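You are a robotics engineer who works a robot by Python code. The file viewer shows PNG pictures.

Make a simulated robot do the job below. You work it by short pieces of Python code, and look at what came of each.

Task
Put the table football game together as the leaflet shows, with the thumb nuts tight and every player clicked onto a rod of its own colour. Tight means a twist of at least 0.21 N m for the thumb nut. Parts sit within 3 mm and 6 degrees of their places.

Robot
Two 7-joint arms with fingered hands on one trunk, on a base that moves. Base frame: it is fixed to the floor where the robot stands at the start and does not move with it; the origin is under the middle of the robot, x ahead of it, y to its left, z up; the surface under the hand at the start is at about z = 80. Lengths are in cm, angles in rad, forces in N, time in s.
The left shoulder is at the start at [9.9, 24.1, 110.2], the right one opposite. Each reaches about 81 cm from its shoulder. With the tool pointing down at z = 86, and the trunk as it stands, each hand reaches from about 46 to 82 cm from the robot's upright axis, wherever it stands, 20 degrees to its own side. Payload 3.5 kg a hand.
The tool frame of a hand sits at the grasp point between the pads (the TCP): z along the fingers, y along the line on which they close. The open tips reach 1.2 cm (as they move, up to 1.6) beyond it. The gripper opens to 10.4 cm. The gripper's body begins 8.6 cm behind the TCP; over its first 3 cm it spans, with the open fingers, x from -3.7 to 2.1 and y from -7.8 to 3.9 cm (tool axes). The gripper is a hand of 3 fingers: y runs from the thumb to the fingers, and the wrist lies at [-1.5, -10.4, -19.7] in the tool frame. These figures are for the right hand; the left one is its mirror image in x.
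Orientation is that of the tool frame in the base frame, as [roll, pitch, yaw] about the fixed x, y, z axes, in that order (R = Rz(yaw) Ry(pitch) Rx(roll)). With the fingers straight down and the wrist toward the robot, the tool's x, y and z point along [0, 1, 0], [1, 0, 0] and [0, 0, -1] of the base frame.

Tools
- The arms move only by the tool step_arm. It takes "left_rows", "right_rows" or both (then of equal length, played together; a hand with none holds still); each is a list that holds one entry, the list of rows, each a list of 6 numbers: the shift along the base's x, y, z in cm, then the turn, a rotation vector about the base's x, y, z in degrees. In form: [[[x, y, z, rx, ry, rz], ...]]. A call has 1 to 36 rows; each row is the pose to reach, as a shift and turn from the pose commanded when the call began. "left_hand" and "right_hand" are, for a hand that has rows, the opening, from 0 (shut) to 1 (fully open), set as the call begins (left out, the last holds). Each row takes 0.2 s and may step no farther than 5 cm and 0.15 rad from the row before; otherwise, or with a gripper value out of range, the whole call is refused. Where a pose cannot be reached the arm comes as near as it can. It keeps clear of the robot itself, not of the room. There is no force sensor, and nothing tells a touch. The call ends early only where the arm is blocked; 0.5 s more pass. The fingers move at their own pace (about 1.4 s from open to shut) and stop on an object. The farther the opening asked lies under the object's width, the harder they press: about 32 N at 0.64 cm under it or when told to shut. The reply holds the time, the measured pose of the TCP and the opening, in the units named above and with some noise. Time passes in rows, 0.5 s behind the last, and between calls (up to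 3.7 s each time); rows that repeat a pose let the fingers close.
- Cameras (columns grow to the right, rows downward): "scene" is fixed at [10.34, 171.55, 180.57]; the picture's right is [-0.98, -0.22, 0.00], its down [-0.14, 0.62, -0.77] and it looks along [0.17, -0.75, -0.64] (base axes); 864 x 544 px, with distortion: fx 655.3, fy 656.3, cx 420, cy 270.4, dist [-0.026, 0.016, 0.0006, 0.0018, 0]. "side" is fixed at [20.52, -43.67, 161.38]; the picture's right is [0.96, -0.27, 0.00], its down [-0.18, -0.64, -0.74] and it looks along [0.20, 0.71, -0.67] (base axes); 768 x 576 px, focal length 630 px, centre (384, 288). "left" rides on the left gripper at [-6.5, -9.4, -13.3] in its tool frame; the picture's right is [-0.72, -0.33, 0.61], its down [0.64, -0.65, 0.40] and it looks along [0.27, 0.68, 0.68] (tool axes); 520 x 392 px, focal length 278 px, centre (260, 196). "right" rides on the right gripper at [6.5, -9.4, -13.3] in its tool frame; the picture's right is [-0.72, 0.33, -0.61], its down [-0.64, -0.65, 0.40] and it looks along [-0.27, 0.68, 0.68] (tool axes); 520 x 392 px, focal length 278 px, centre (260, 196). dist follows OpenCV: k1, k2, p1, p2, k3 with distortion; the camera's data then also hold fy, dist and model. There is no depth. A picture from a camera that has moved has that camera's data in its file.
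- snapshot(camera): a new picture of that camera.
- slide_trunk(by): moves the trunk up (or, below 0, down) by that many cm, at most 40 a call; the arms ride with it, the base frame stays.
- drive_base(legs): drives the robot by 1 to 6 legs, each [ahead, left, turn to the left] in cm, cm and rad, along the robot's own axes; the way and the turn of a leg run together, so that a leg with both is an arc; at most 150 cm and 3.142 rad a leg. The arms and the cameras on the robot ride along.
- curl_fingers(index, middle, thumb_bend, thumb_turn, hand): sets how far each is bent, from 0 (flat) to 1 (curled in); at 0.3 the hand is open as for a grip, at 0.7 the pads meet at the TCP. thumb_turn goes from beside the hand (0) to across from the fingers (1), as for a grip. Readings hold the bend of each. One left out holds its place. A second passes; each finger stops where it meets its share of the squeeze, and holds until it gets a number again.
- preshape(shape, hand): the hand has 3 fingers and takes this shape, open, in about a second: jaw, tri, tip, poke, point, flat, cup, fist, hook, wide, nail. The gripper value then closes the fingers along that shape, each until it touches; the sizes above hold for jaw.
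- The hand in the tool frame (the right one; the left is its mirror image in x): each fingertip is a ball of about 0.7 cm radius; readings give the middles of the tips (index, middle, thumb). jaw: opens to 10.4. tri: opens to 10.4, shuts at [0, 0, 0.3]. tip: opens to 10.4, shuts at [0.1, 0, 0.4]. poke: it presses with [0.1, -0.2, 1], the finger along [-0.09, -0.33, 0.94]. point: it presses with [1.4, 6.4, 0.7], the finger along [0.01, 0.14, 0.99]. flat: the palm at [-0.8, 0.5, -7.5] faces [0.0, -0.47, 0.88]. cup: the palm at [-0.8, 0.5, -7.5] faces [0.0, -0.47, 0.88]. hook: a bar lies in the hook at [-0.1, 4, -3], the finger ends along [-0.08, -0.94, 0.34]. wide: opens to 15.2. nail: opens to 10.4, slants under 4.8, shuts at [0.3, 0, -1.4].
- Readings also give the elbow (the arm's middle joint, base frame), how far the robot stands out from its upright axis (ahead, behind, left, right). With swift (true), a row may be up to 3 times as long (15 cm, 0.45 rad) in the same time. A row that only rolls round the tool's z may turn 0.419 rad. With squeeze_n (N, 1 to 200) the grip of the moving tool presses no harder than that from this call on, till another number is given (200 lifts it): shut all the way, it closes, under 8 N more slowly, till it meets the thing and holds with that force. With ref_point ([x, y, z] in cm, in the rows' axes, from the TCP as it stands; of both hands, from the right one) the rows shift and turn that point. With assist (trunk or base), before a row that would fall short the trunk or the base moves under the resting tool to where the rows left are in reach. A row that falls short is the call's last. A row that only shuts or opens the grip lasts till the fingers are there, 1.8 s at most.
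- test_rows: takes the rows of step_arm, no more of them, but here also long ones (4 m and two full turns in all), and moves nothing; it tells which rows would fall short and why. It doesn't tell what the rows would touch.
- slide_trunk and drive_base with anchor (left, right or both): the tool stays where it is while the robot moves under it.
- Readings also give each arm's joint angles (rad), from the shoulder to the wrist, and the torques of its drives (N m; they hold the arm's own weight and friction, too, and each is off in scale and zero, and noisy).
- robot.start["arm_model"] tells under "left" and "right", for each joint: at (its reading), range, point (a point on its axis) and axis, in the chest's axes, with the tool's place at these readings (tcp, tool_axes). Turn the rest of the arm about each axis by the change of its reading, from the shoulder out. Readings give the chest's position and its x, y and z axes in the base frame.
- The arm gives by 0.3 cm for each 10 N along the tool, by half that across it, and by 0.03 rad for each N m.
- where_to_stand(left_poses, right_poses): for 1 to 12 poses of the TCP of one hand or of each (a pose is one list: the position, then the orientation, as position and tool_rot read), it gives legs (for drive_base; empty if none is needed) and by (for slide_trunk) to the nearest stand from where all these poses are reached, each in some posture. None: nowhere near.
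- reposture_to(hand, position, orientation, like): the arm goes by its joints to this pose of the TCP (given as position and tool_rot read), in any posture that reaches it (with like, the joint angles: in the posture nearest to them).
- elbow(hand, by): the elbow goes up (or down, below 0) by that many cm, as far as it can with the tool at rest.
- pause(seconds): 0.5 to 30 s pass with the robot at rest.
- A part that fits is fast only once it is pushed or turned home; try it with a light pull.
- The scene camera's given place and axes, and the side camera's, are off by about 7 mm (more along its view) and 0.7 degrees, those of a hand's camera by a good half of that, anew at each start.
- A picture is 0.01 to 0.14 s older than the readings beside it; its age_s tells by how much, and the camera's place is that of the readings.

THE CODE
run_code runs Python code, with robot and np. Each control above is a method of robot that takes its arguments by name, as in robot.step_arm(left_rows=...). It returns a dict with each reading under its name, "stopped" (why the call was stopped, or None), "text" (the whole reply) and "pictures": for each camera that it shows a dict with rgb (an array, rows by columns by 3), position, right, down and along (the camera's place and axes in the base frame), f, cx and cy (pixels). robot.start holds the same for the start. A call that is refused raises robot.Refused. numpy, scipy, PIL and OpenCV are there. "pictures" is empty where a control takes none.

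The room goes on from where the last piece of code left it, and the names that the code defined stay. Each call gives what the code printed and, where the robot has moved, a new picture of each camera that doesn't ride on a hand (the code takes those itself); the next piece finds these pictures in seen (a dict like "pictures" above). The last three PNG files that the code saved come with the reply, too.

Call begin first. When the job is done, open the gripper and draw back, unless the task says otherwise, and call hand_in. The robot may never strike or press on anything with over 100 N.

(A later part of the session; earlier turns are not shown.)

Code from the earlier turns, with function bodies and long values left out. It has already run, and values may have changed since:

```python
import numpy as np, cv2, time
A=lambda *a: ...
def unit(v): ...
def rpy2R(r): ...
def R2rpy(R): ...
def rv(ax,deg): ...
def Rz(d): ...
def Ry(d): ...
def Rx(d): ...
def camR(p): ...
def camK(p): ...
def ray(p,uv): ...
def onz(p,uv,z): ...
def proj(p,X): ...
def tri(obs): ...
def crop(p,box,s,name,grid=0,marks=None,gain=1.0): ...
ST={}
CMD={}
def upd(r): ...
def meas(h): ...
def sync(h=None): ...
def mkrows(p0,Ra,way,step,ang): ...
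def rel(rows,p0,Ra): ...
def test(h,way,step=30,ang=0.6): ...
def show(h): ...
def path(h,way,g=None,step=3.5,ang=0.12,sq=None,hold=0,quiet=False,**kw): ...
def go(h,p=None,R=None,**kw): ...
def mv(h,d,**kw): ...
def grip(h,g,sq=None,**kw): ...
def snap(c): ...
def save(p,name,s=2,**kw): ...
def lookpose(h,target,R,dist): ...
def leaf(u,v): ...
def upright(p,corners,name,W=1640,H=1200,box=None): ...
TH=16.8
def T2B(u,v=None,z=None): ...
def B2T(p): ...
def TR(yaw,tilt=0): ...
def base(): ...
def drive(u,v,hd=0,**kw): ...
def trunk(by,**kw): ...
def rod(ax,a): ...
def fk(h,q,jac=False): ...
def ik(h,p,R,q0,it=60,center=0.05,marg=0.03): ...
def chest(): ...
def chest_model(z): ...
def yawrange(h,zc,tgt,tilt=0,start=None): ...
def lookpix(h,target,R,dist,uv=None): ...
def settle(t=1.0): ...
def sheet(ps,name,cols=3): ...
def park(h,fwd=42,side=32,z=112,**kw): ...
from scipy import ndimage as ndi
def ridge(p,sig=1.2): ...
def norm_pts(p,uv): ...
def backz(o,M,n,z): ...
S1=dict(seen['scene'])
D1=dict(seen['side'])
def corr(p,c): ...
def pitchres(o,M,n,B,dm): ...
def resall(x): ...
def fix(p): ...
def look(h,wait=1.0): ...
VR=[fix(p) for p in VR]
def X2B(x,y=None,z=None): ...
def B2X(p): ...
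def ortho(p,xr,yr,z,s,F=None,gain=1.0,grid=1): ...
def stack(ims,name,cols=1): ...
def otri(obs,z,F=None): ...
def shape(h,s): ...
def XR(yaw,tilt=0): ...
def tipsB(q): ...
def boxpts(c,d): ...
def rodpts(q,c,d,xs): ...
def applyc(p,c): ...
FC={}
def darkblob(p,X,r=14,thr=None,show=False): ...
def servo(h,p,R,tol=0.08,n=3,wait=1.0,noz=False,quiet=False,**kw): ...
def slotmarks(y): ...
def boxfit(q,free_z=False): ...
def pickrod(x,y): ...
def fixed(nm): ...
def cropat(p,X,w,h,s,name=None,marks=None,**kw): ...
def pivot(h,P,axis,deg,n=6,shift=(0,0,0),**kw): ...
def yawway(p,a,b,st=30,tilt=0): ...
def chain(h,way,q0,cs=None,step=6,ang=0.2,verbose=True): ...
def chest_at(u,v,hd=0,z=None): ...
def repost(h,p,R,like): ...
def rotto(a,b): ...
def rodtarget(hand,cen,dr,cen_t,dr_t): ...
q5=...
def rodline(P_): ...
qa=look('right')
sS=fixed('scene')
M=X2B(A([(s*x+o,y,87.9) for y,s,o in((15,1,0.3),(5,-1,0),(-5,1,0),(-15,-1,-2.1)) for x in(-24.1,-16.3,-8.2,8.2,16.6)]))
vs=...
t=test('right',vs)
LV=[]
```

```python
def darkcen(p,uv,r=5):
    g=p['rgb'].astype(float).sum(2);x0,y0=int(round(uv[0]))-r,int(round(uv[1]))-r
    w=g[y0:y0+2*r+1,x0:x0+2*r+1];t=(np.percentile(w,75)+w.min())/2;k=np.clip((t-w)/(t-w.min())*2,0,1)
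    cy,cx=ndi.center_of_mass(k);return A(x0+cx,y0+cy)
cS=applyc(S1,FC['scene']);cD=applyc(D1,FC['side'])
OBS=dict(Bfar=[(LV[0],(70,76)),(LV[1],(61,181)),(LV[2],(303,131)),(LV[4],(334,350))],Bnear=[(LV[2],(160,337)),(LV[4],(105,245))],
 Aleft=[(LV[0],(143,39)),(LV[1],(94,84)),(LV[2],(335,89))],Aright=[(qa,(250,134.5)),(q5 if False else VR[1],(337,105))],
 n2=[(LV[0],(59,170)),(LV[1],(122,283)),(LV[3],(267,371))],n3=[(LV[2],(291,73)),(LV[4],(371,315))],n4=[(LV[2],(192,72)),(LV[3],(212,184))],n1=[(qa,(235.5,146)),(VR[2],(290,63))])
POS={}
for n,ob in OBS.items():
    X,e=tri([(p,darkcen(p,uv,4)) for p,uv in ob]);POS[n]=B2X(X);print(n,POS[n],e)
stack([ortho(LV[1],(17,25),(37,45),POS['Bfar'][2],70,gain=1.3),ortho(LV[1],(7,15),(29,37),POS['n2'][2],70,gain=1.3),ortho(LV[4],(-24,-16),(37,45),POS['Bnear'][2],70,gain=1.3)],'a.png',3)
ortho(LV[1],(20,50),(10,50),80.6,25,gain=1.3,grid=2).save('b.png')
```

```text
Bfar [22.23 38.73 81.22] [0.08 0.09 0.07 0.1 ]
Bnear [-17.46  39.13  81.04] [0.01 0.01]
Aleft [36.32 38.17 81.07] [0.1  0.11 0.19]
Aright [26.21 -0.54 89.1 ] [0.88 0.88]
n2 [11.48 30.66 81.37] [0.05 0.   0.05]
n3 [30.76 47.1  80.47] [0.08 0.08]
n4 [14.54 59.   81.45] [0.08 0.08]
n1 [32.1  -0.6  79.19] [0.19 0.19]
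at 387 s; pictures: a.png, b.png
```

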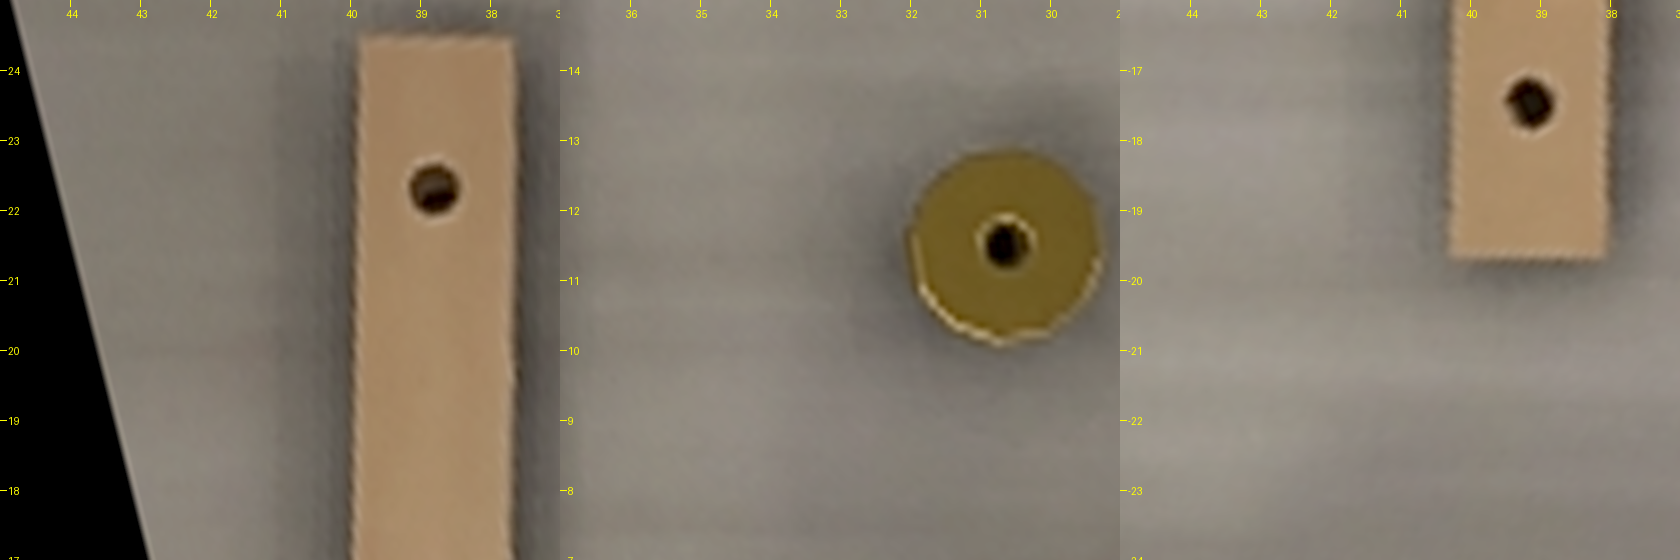

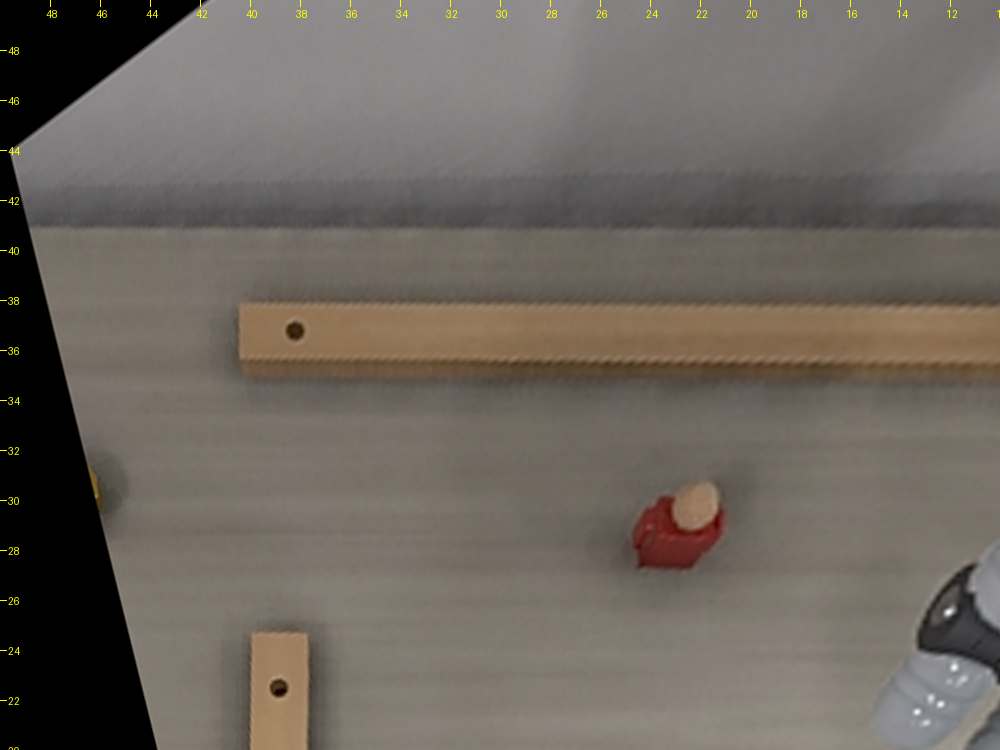

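```python
def hp(im):
    g=np.array(im).astype(float).mean(2);return ndi.gaussian_filter(g,1.2)-ndi.gaussian_filter(g,8)
def sweep(pa,pb,xr,yr,zs):
    o=[]
    for z in zs:
        a=hp(ortho(pa,xr,yr,z,10,grid=0));b=hp(ortho(pb,xr,yr,z,10,grid=0));o.append((a*b).sum()/np.sqrt((a*a).sum()*(b*b).sum()))
    return zs[int(np.argmax(o))],max(o)
zs=np.arange(79,81.5,.05)
print(sweep(LV[2],LV[3],(-6,10),(62,68),zs),sweep(LV[2],LV[3],(-8,8),(44,52),zs),sweep(LV[0],LV[1],(14,24),(25,35),zs),sweep(LV[2],LV[4],(-18,-4),(44,56),zs))
for p in(LV[1],):
    ortho(p,(32,40),(30,42),POS['Aleft'][2],80,gain=1.3).save('a.png')
sS=fixed('scene');sD=fixed('side')
def onv(p,uv,v):
    o,d=ray(p,uv);o=B2T(o);d=B2T(d);return o+d*(v-o[1])/d[1]
for uv in[(660,340),(668,400),(690,440),(702,210),(620,500),(650,375)]: print(uv,onv(sS,uv,78),onv(sS,uv,91.5))
for uv in[(52,205),(30,230),(50,230),(120,415)]: print(uv,onv(sD,uv,78),onv(sD,uv,91.5))
print(B2T(onz(sS,(610,482),80.2)),B2T(onz(sS,(497,134),80.2)))
crop(sS,(600,150,864,544),3,'b.png',gain=1.3,grid=20)
```

```text
(np.float64(79.0), np.float64(0.9831521627685827)) (np.float64(80.24999999999993), np.float64(0.9694516705854157)) (np.float64(80.04999999999994), np.float64(0.9727068225649447)) (np.float64(79.64999999999996), np.float64(0.9634555647740843))
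(660, 340) [ 6.32 78.   90.27] [ 14.83  91.5  104.57]
(668, 400) [-0.04 78.   71.86] [ 9.49 91.5  89.08]
(690, 440) [-9.01 78.   57.06] [ 1.94 91.5  76.63]
(702, 210) [  6.75  78.   120.43] [ 15.2   91.5  129.94]
(620, 500) [ 2.33 78.   33.6 ] [11.48 91.5  56.9 ]
(650, 375) [ 5.88 78.   80.19] [14.47 91.5  96.09]
(52, 205) [ 7.17 78.   89.62] [ 7.16 91.5  81.86]
(30, 230) [ 1.59 78.   85.69] [ 0.97 91.5  77.5 ]
(50, 230) [ 4.94 78.   84.31] [ 4.68 91.5  75.97]
(120, 415) [ 1.78 78.   24.19] [ 1.18 91.5   9.35]
[ 21.3  101.49  80.2 ] [ 19.9  -25.47  80.2 ]
at 387 s; pictures: a.png, b.png
```

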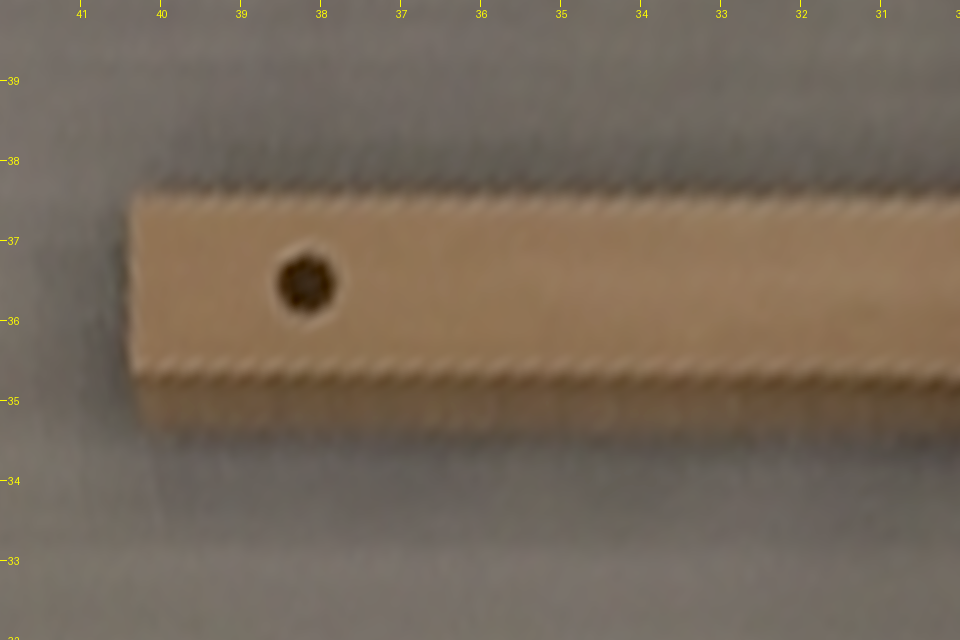

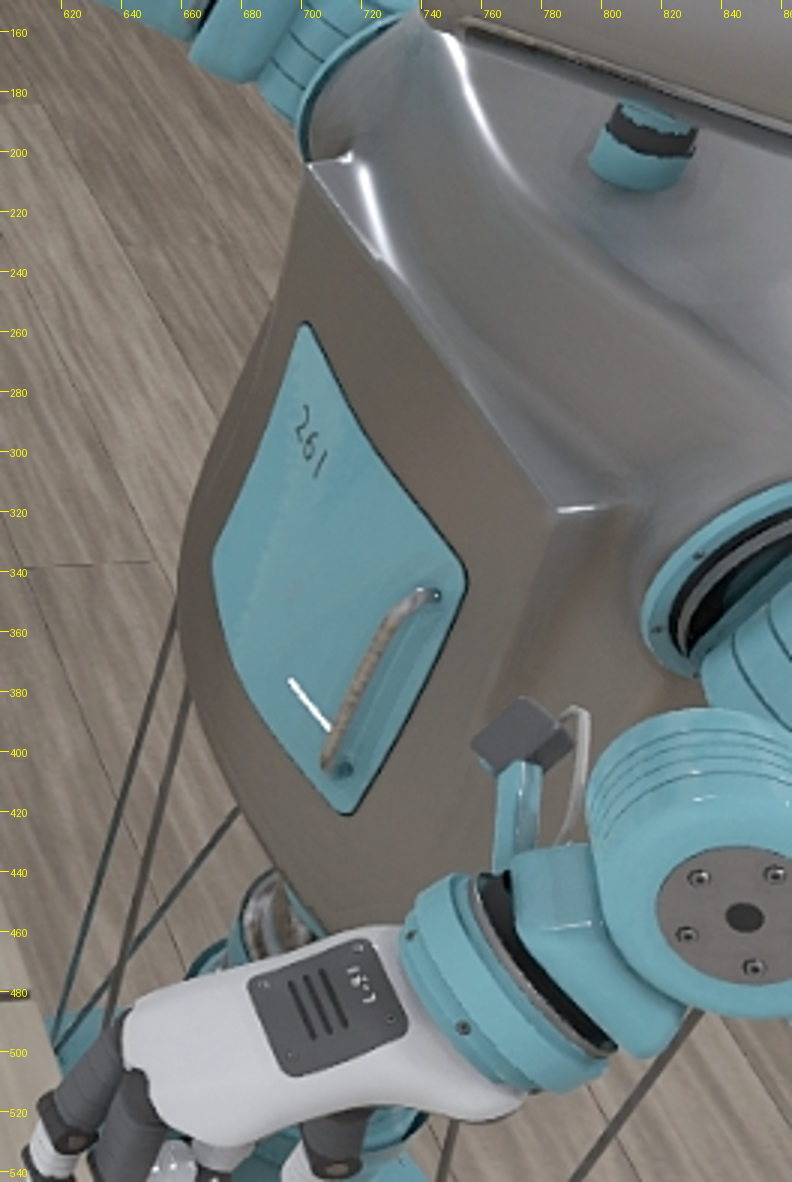

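```python
ZT=80.15
ortho(qa,(28,42),(-8,8),81.15,50,gain=1.3).save('a.png')
pA=X2B(36.2,18.4,ZT+1.15)
ql0=[1.6,0.8,-1.5,1.2,1.5,-1.2,0.3]
for u,v,hd,z in((0,31,0,110),(-1,38,-20,112),(-2,44,-30,112),(-2,40,-30,120),(-2,50,-40,116)):
    print(u,v,hd,z);chain('left',[(pA+A(0,0,12),XR(0)),(pA,XR(0))],ql0,chest_at(u,v,hd,z))
print(robot.where_to_stand(left_poses=[[float(x) for x in np.r_[pA,R2rpy(XR(0))]]])['text'])
```

```text
0 31 0 110
[ 1.8   0.13 -1.29  0.22  1.21 -0.87  0.12] 3.69
[ 1.6   0.13 -1.3   0.23  1.17 -0.67  0.16] 4.29
-1 38 -20 112
[ 1.77  0.63 -1.46  0.6   1.26 -1.02  0.38] 0.0
[ 1.56  0.51 -1.42  0.37  1.29 -0.78  0.29] 0.0
-2 44 -30 112
[ 1.77  0.88 -1.49  0.86  1.18 -1.07  0.58] 0.0
[ 1.54  0.81 -1.49  0.75  1.16 -0.82  0.63] 0.0
-2 40 -30 120
[ 1.54  0.76 -1.48  0.53  1.31 -0.85  0.38] 0.0
[ 1.3   0.58 -1.33  0.2   1.35 -0.57  0.21] 1.44
-2 50 -40 116
[ 1.66  1.05 -1.52  0.98  1.12 -1.02  0.76] 0.0
[ 1.41  0.94 -1.53  0.79  1.12 -0.76  0.8 ] 0.0
legs: [[15.0, -22.5, 0.0], [0.0, 0.0, -1.047]]
by: -10.0
at 387 s; pictures: scene, side, a.png
```

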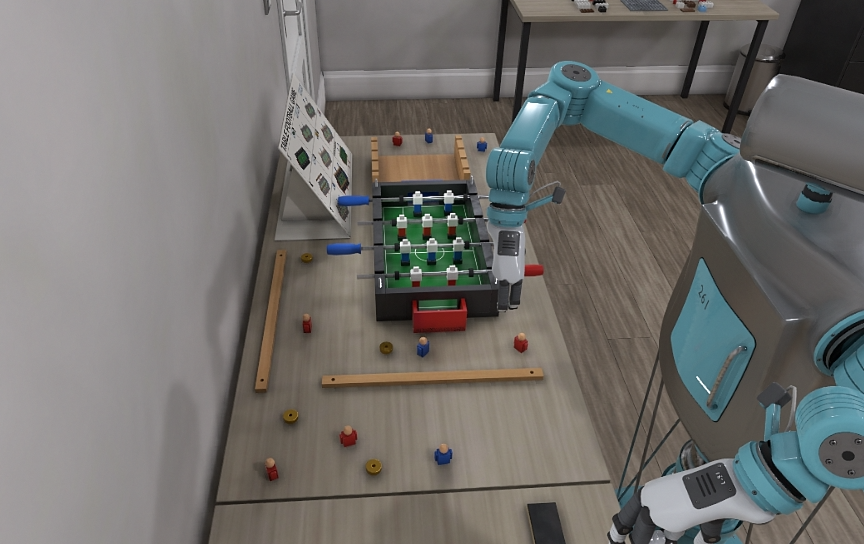

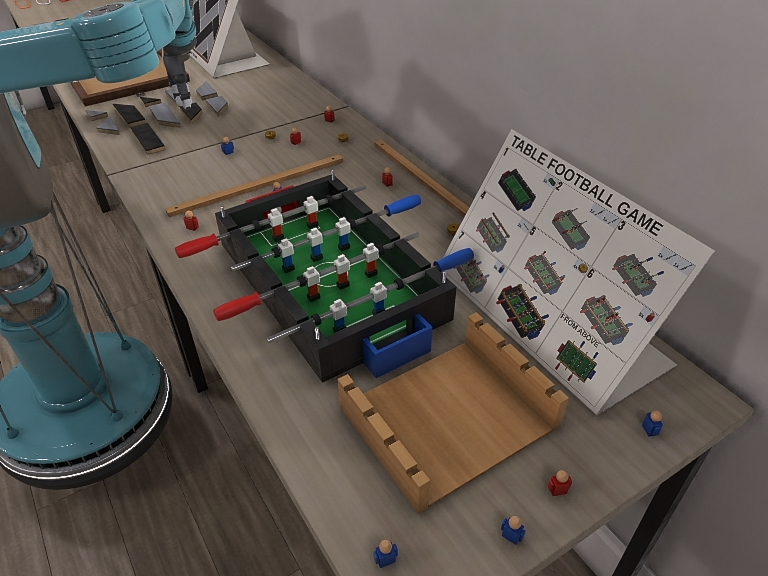

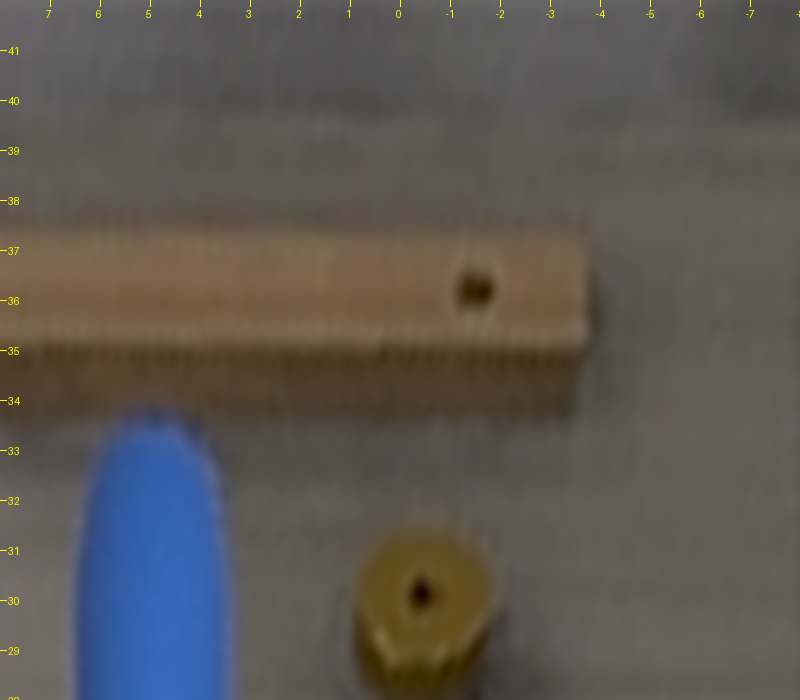

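```python
print('switch',B2X(tri([(VR[6],(490,74)),(cS,(266,4))])[0]),tri([(VR[6],(490,74)),(cS,(266,4))])[1])
def XRh(hd): return TR(hd)
park('right',fwd=42,side=30,z=114,quiet=True)
shape('left','tri');grip('left',0.35,quiet=True)
drive(-8,44,-30);trunk(-10);drive(-2.5,44,-30)
way=[(X2B(0,20,106),XR(-15)),(X2B(30,18.35,98),XR(0)),(X2B(36.3,18.35,88),XR(0))]
t=test('left',way+[(X2B(36.3,18.35,81.3),None)]);print(t,B2X(CMD['left'][0]))
```

```text
switch [ 42.58 -75.8  118.82] [0.88 0.88]
base (array([-8.26, 44.37]), np.float64(-30.722874421679006)) None
chest [-13.87, 38.45, 112.86] [[0.9515, -0.2357, -0.1976], [0.2404, 0.9707, -0.0001], [0.1918, -0.0474, 0.9803]] [-22.1, 53.3] None
base (array([-2.62, 43.48]), np.float64(-30.207212406061267)) None
every row is in reach
left fingertips at the last pose, as now bent (base frame): [[66.6, 77.0, 80.9], [66.1, 78.6, 80.9], [61.5, 76.3, 81.0]] [  1.99  21.37 104.87]
at 400 s; pictures: scene, side
```

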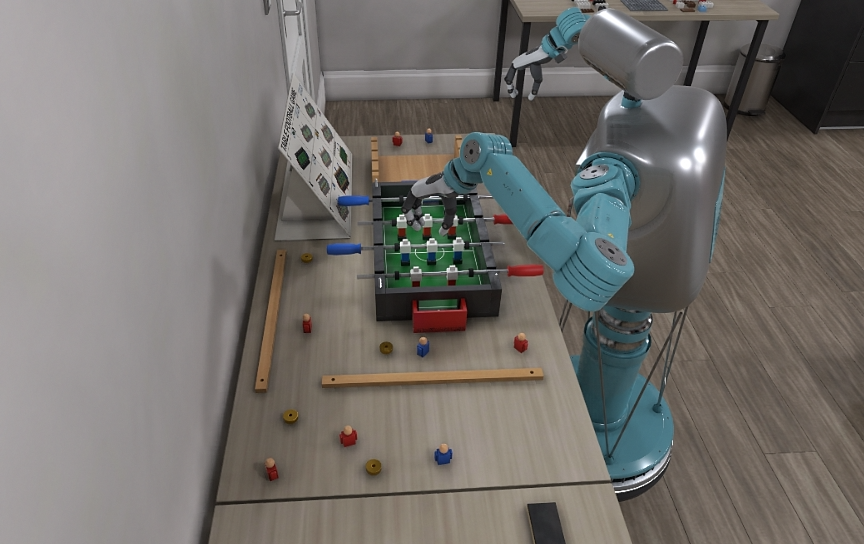

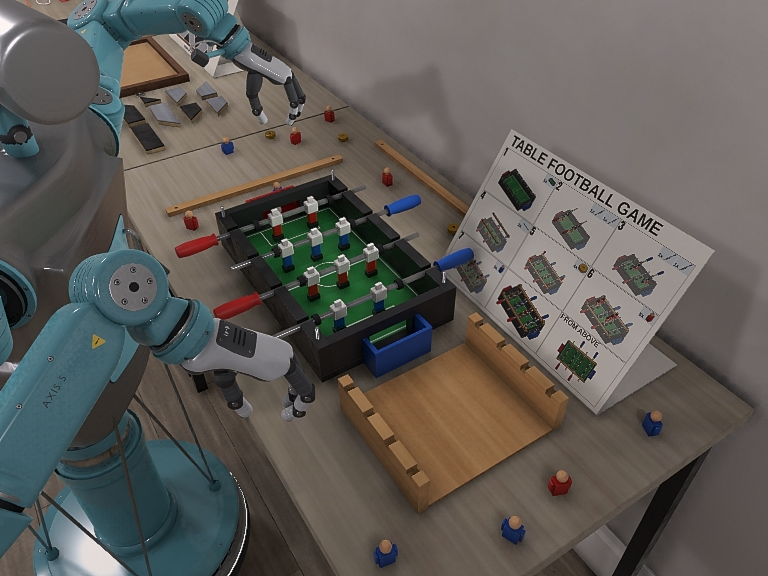

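```python
print(B2X(A(ST['left_elbow'])))
path('left',way[:2]);print(B2X(A(ST['left_elbow'])))
q=servo('left',X2B(35.3,18.35,86),XR(0),step=1.5)
sS=fixed('scene')
M=X2B(A([(36.3+dx,y,81.15) for dx in(-1.1,1.1) for y in(0,10,14,22,26,36)]))
save(q,'a.png',marks=proj(q,M),gain=1.3);cropat(sS,X2B(36,18,86),140,140,6,'b.png',X2B(A([(43.3,18,z) for z in(82,85,88,91)])),gain=1.3)
```

```text
[-19.8   51.18 117.4 ]
left p [57.9  75.11 97.96] err [-0.14 -0.14 -0.04] rerr [-0.43  0.45 -0.13] w 3.48 q [1.388, 0.937, -0.724, 1.276, 0.789, -1.473, 0.609]
[ -2.48  33.95 107.56]
left servo at [35.32 18.38 85.98] err [ 0.01  0.03 -0.02] [0.07 0.08 0.26] w 3.48 q [1.312, 0.75, -0.747, 0.819, 0.71, -1.096, 0.471]
at 410 s; pictures: scene, side, a.png, b.png
```

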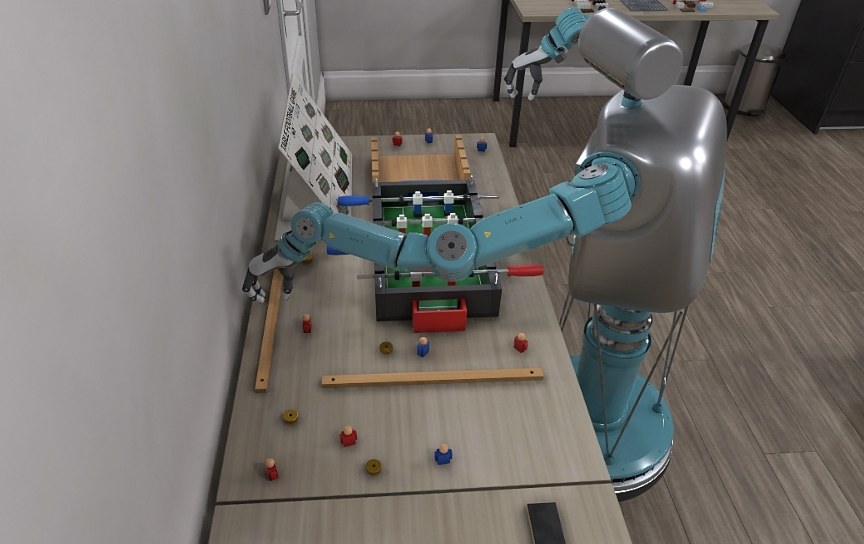

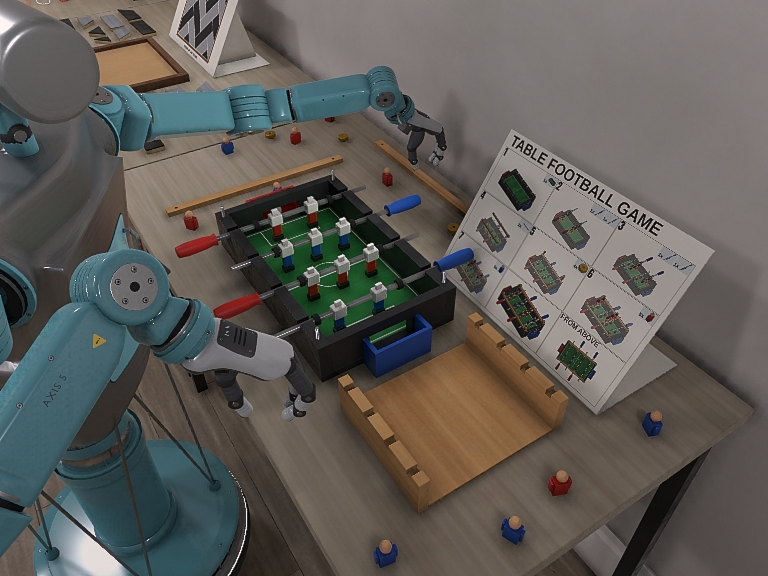

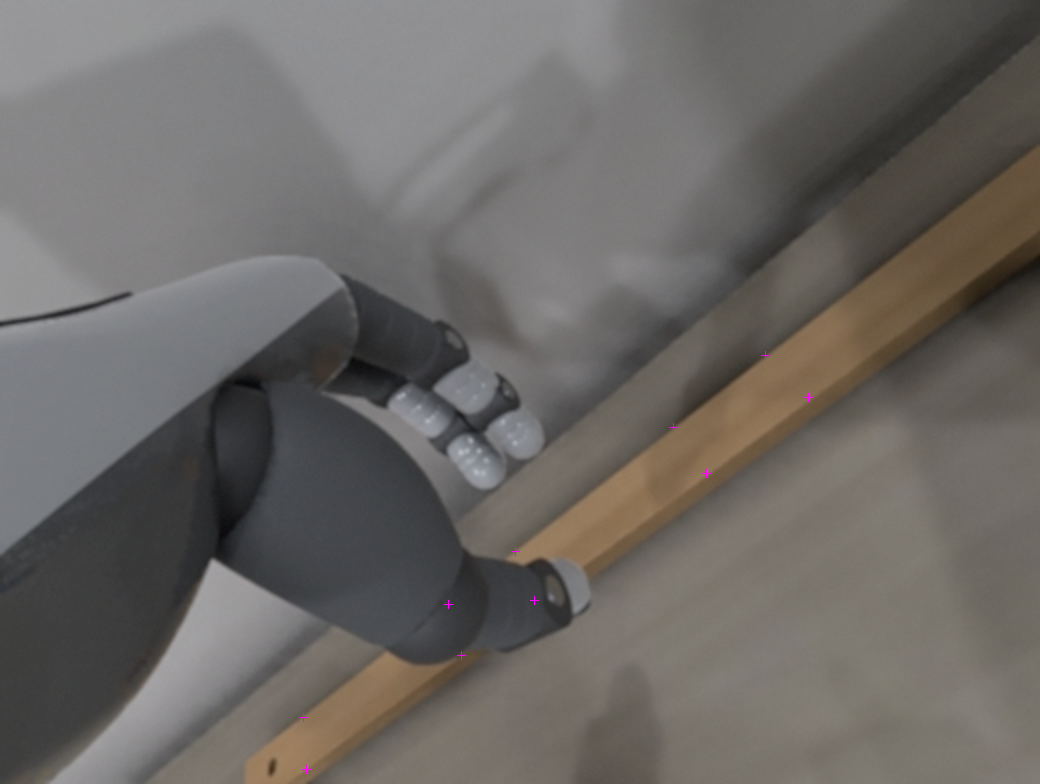

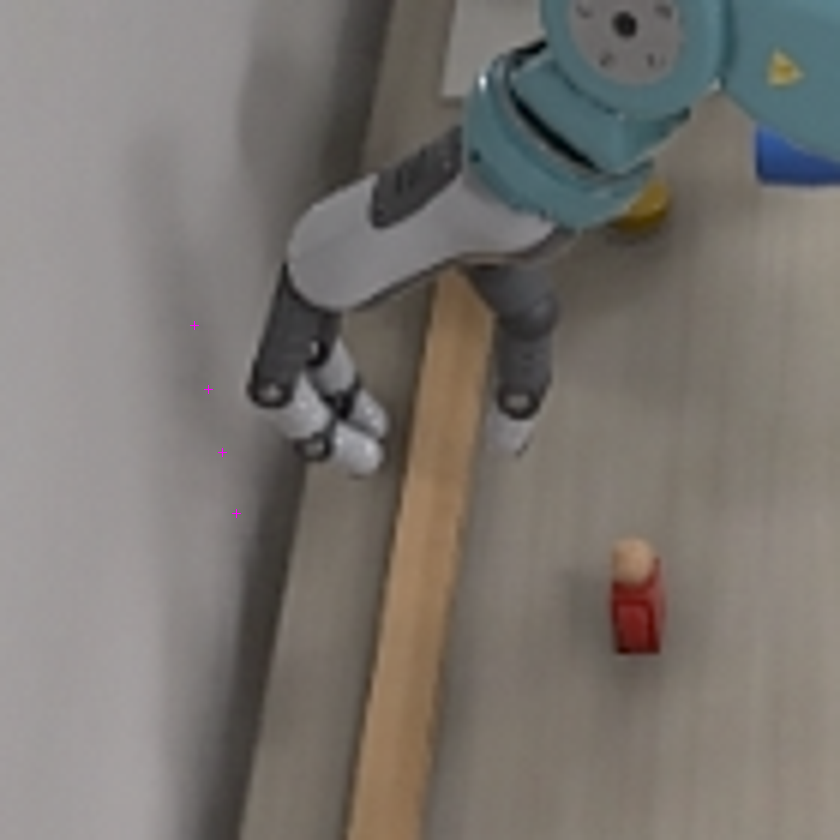

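```python
servo('left',X2B(36.2,18.35,82.2),XR(0),step=1.2,n=2)
for z in(81.6,81.4,81.2):
    go('left',X2B(36.2,18.35,z),None,quiet=True);q=look('left',0.5);print(z,B2X(q['hand'][0]),q['tips'][:,2],ST['left_joint torques'])
```

```text
left servo at [36.23 18.48 82.27] err [-0.01  0.13  0.07] [0.08 0.1  0.23] w 3.48 q [1.319, 0.668, -0.745, 0.621, 0.705, -0.967, 0.401]
81.6 [36.23 18.47 81.6 ] [0.44 0.42 0.31] [13.4, 3.84, 3.01, 2.99, -0.08, 0.49, 0.12]
81.4 [36.19 18.42 81.46] [0.44 0.42 0.31] [13.48, 3.43, 2.97, 2.97, -0.11, 0.48, 0.13]
81.2 [36.21 18.25 81.27] [0.44 0.42 0.31] [13.18, 3.81, 2.97, 2.91, -0.12, 0.44, 0.12]
at 417 s; pictures: scene, side
```

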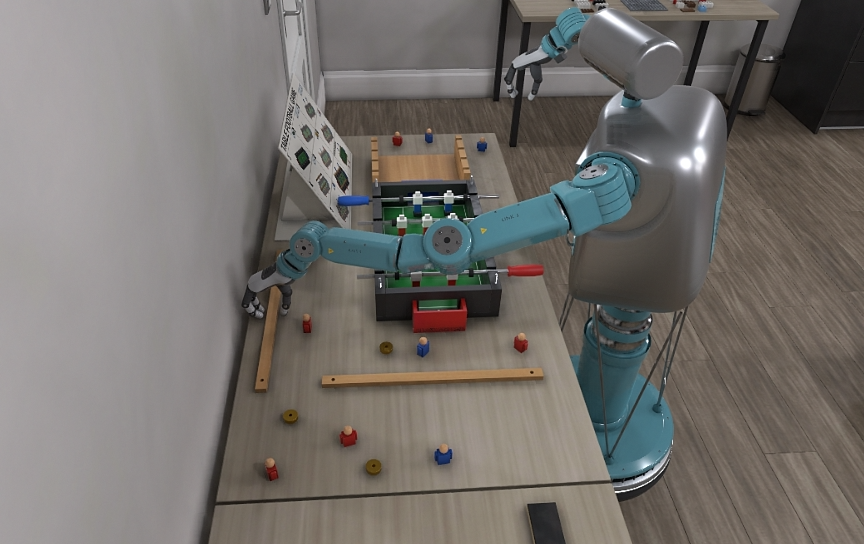

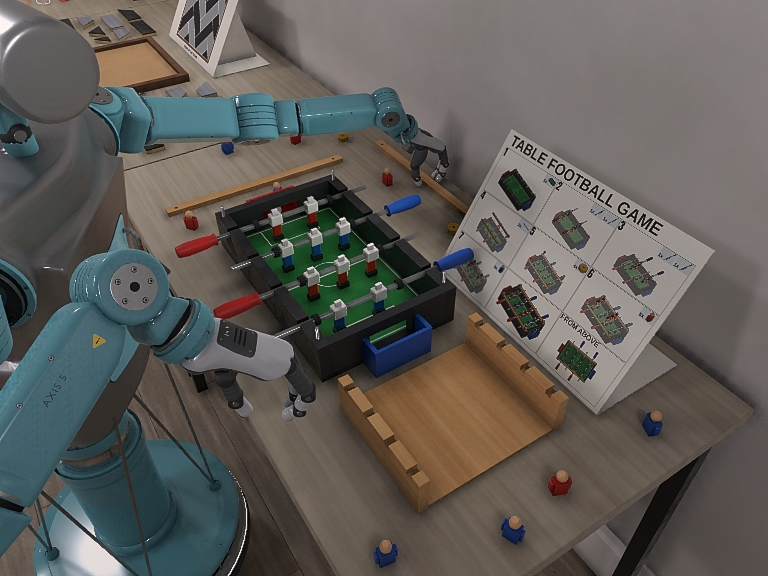

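```python
def tq(h): return A(ST[h+'_joint torques'])
def force(h,t0):
    c,Rc=chest();p,R,J,P=fk(h,ST[h+'_joint angles'],True);Jv=(Rc@J[:3]/100).T
    w=1/A(.25,.25,.1,.1,.04,.03,.02)
    return -np.linalg.lstsq(Jv*w[:,None],(tq(h)-t0)*w,rcond=None)[0]
t0=tq('left')
for z in(81.1,81.0,80.9,80.8):
    go('left',X2B(36.2,18.35,z),None,quiet=True);q=look('left',0.5);F=force('left',t0);print(z,B2X(q['hand'][0]),ST['left_joint torques'],F)
    if F[2]>1.5: break
```

```text
81.1 [36.28 18.32 81.23] [12.65, 2.52, 2.58, 2.48, -0.04, 0.26, 0.09] [-0.06  0.38  1.99]
at 418 s; pictures: scene, side
```

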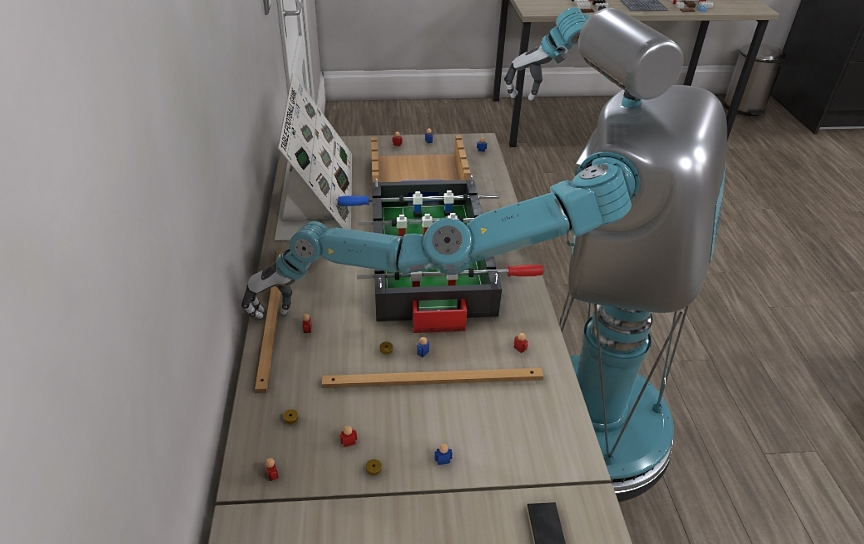

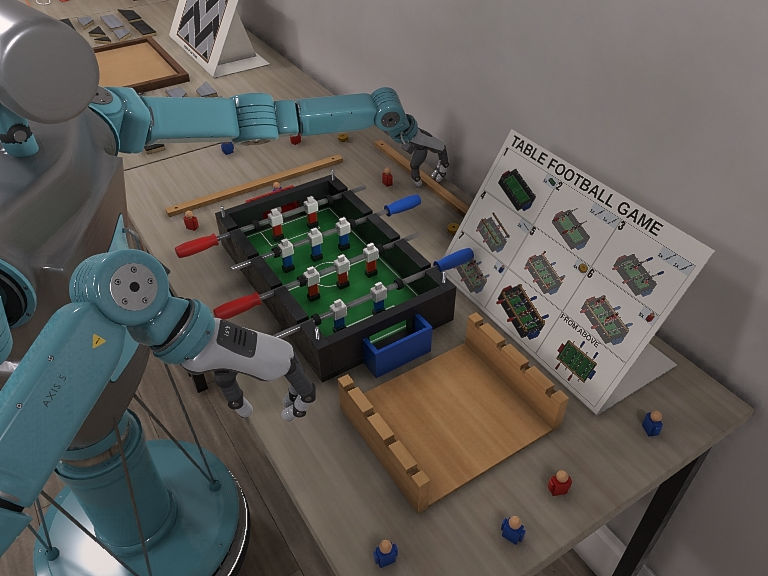

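```python
mv('left',(0,0,0.05),quiet=True)
grip('left',0,sq=10,hold=3,quiet=True)
q1=look('left',0.5);print(q1['tips'],ST['left_gripper_width'])
mv('left',(0,0,2),step=0.6,quiet=True)
q2=look('left',1);print(q2['tips'],ST['left_gripper_width'])
q3=look('left',4);print(q3['tips'],ST['left_gripper_width'])
sheet([q1,q2,q3],'a.png',3)
```

```text
[[-0.89  1.28  0.39]
 [ 0.9   1.36  0.41]
 [-0.02 -1.77  0.27]] 1.54
[[-0.89  1.28  0.39]
 [ 0.9   1.36  0.41]
 [ 0.02 -1.87  0.27]] 1.59
[[-0.89  1.28  0.39]
 [ 0.9   1.36  0.41]
 [ 0.02 -1.87  0.27]] 1.58
at 427 s; pictures: scene, side, a.png
```

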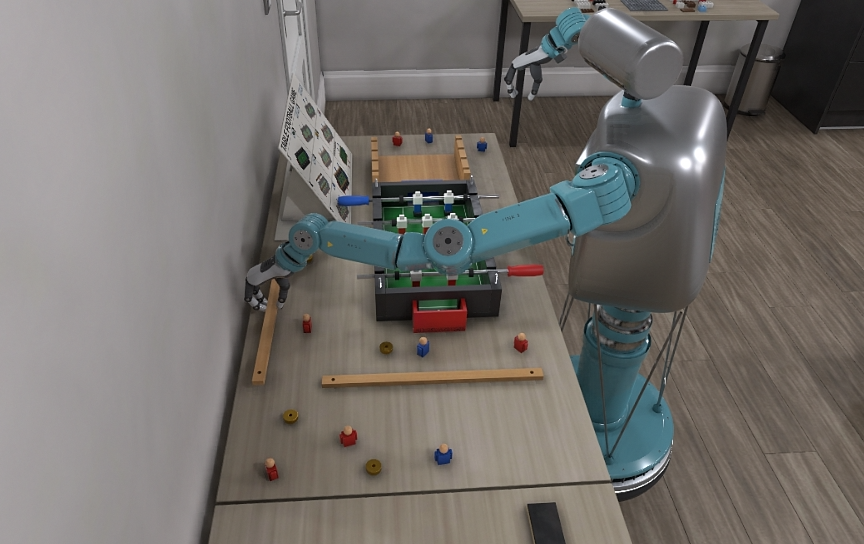

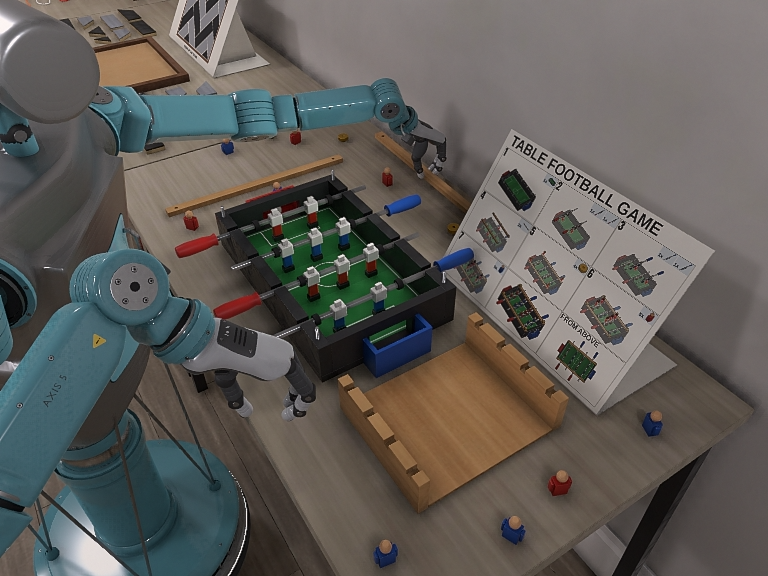

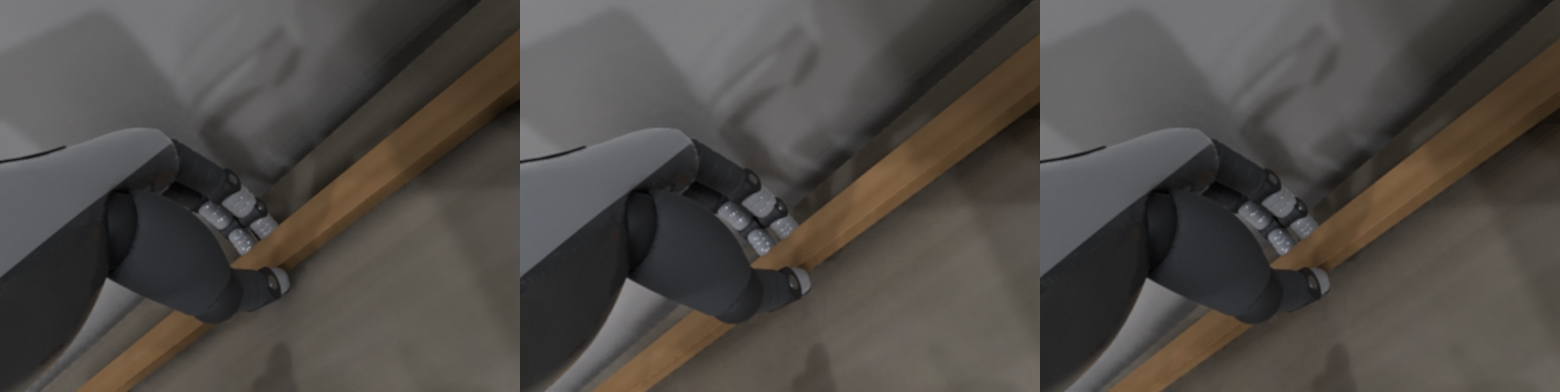

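```python
q4=look('left',0)
def tool2b(q,P): return A(P)@q['hand'][1].T+q['hand'][0]
Mt=[(x,y-0.2,z) for x in(-10,-4,10) for y,z in((1.1,0.1),(-1.1,0.1),(-1.1,1.1))]
stack([crop(p,(180,20,520,320),2.4,None,gain=1.5,marks=proj(p,tool2b(p,Mt))) for p in(q1,q4)],'a.png',2)
sD=fixed('side');sS=fixed('scene')
stack([cropat(sD,X2B(36,18,84),120,120,6,None,gain=1.4),cropat(sS,X2B(36,18,84),120,160,4.5,None,gain=1.4)],'b.png',2);print(q4['tips'])
```

```text
[[-0.89  1.28  0.39]
 [ 0.9   1.36  0.41]
 [ 0.02 -1.87  0.27]]
at 427 s; pictures: a.png, b.png
```

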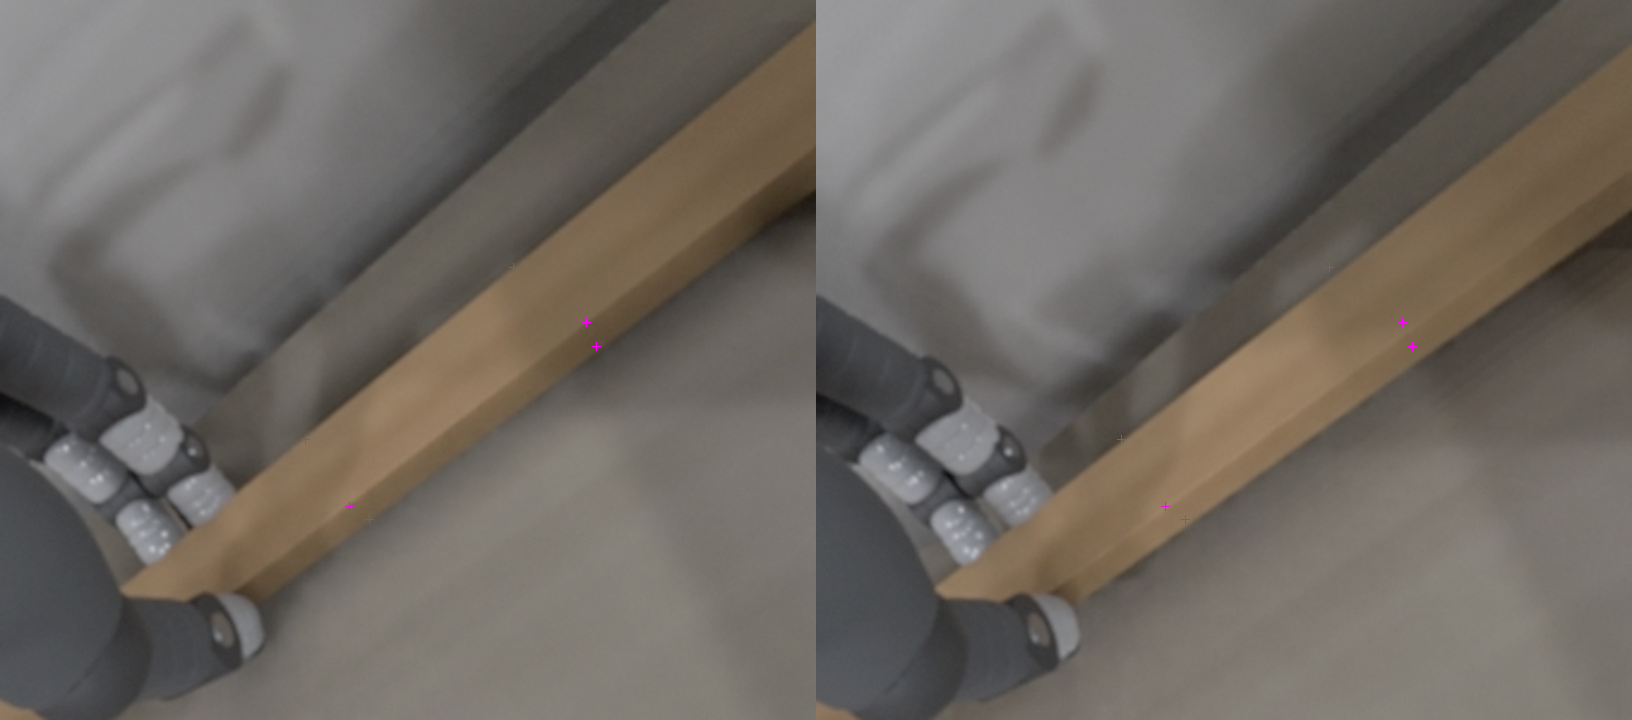

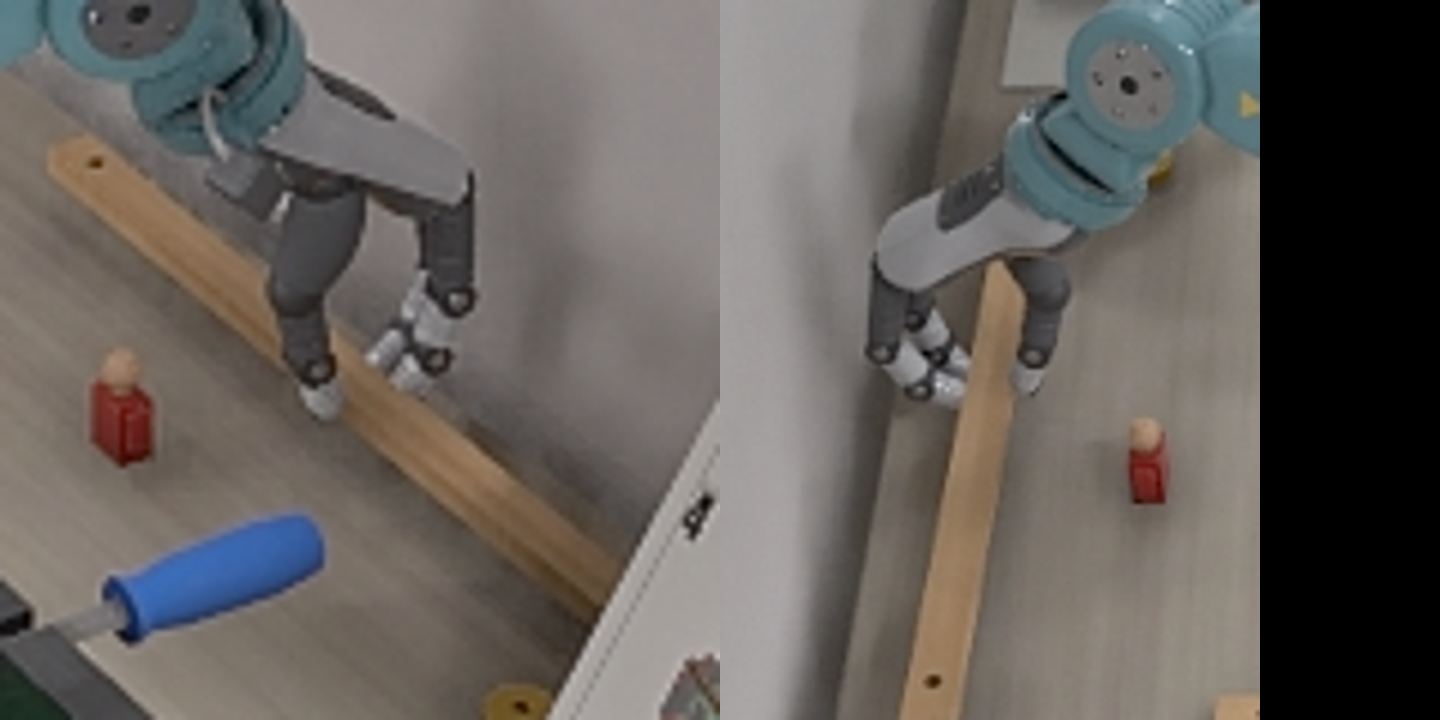

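```python
path('left',[(X2B(35,18.35,97),None,2),(X2B(12.55,18.35,97),None,2.5),(X2B(12.55,0,97),None,2.5)])
q=look('left',0.5);print(q['tips'])
x,y,h=ST['robot x, y, heading'];d=Rz(-np.degrees(h))@(T2B(-6,27,0)-A(x,y,0))
r=upd(robot.drive_base(legs=[[float(d[0]),float(d[1]),0.],[0,0,float(np.radians(TH-8)-h)]],anchor='left'));sync();print(r['stopped'],base());show('left')
q5=look('left',0.5);print(q5['tips'],B2X(q5['hand'][0]),B2X(CMD['right'][0]))
sheet([q4,q,q5],'a.png',3)
```

```text
left p [46.53 52.65 96.93] err [-0.02 -0.03 -0.07] rerr [-0.06 -0.41 -0.12] w 1.43 q [1.426, 0.716, -0.974, 1.881, 0.724, -1.897, 1.309]
[[-0.89  1.28  0.39]
 [ 0.9   1.36  0.41]
 [-0.02 -1.76  0.4 ]]
None (array([-5.73, 27.92]), np.float64(-7.17430904180217))
left p [46.44 52.98 96.89] err [0. 0. 0.] rerr [0. 0. 0.] w 1.43 q [1.478, 0.529, -0.991, 1.588, 0.752, -1.625, 0.923]
[[-0.89  1.28  0.39]
 [ 0.9   1.36  0.41]
 [-0.02 -1.76  0.4 ]] [12.5   0.29 96.92] [-15.08 -44.47 103.86]
at 440 s; pictures: scene, side, a.png
```

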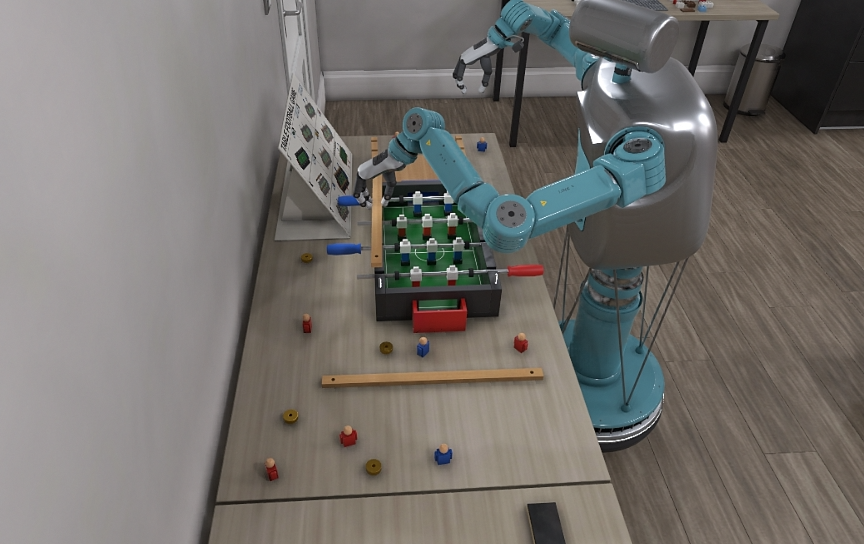

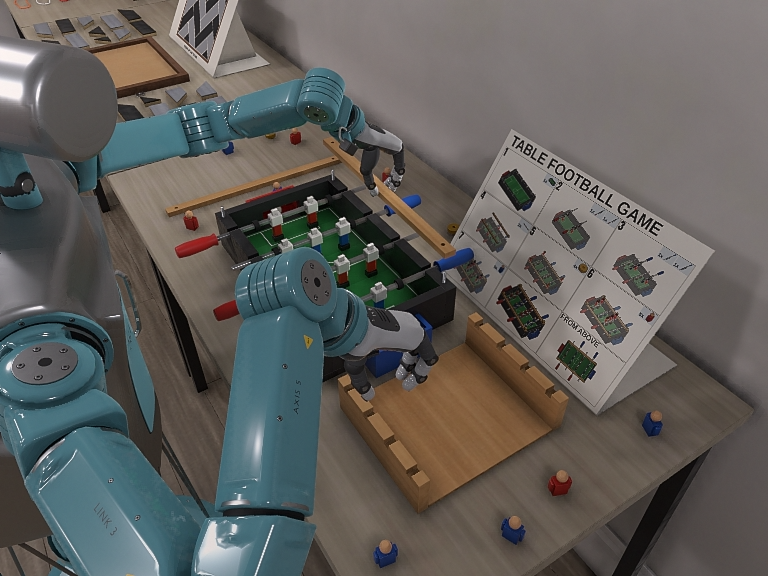

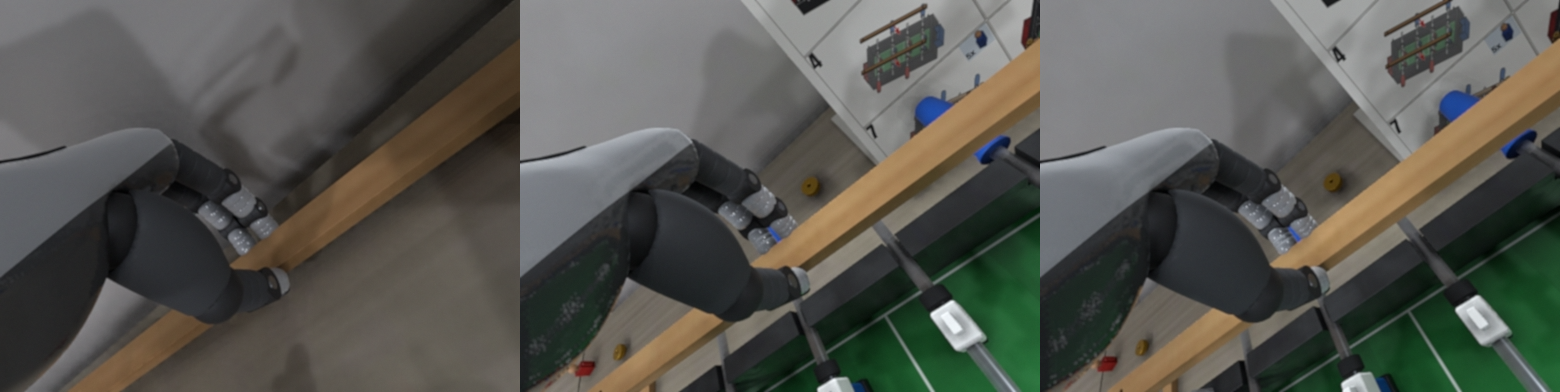

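```python
sD=applyc(seen['side'],FC['side']);sS=applyc(seen['scene'],FC['scene'])
M=X2B(A([(12.3,y,96.8) for y in(-19.5,20.1)]))
cropat(sD,X2B(12.3,0,97),180,160,6,'a.png',M,gain=1.4,grid=10);cropat(sS,X2B(12.3,0,97),80,160,7,'b.png',M,gain=1.4,grid=10)
Mt=[(x,y-0.2,z) for x in(-10,-4,10) for y,z in((1.1,0.1),(-1.1,0.1),(-1.1,1.1))]
crop(q5,(180,20,520,320),3,'c.png',gain=1.5,marks=proj(q5,tool2b(q5,Mt)))
```

```text
at 440 s; pictures: a.png, b.png, c.png
```

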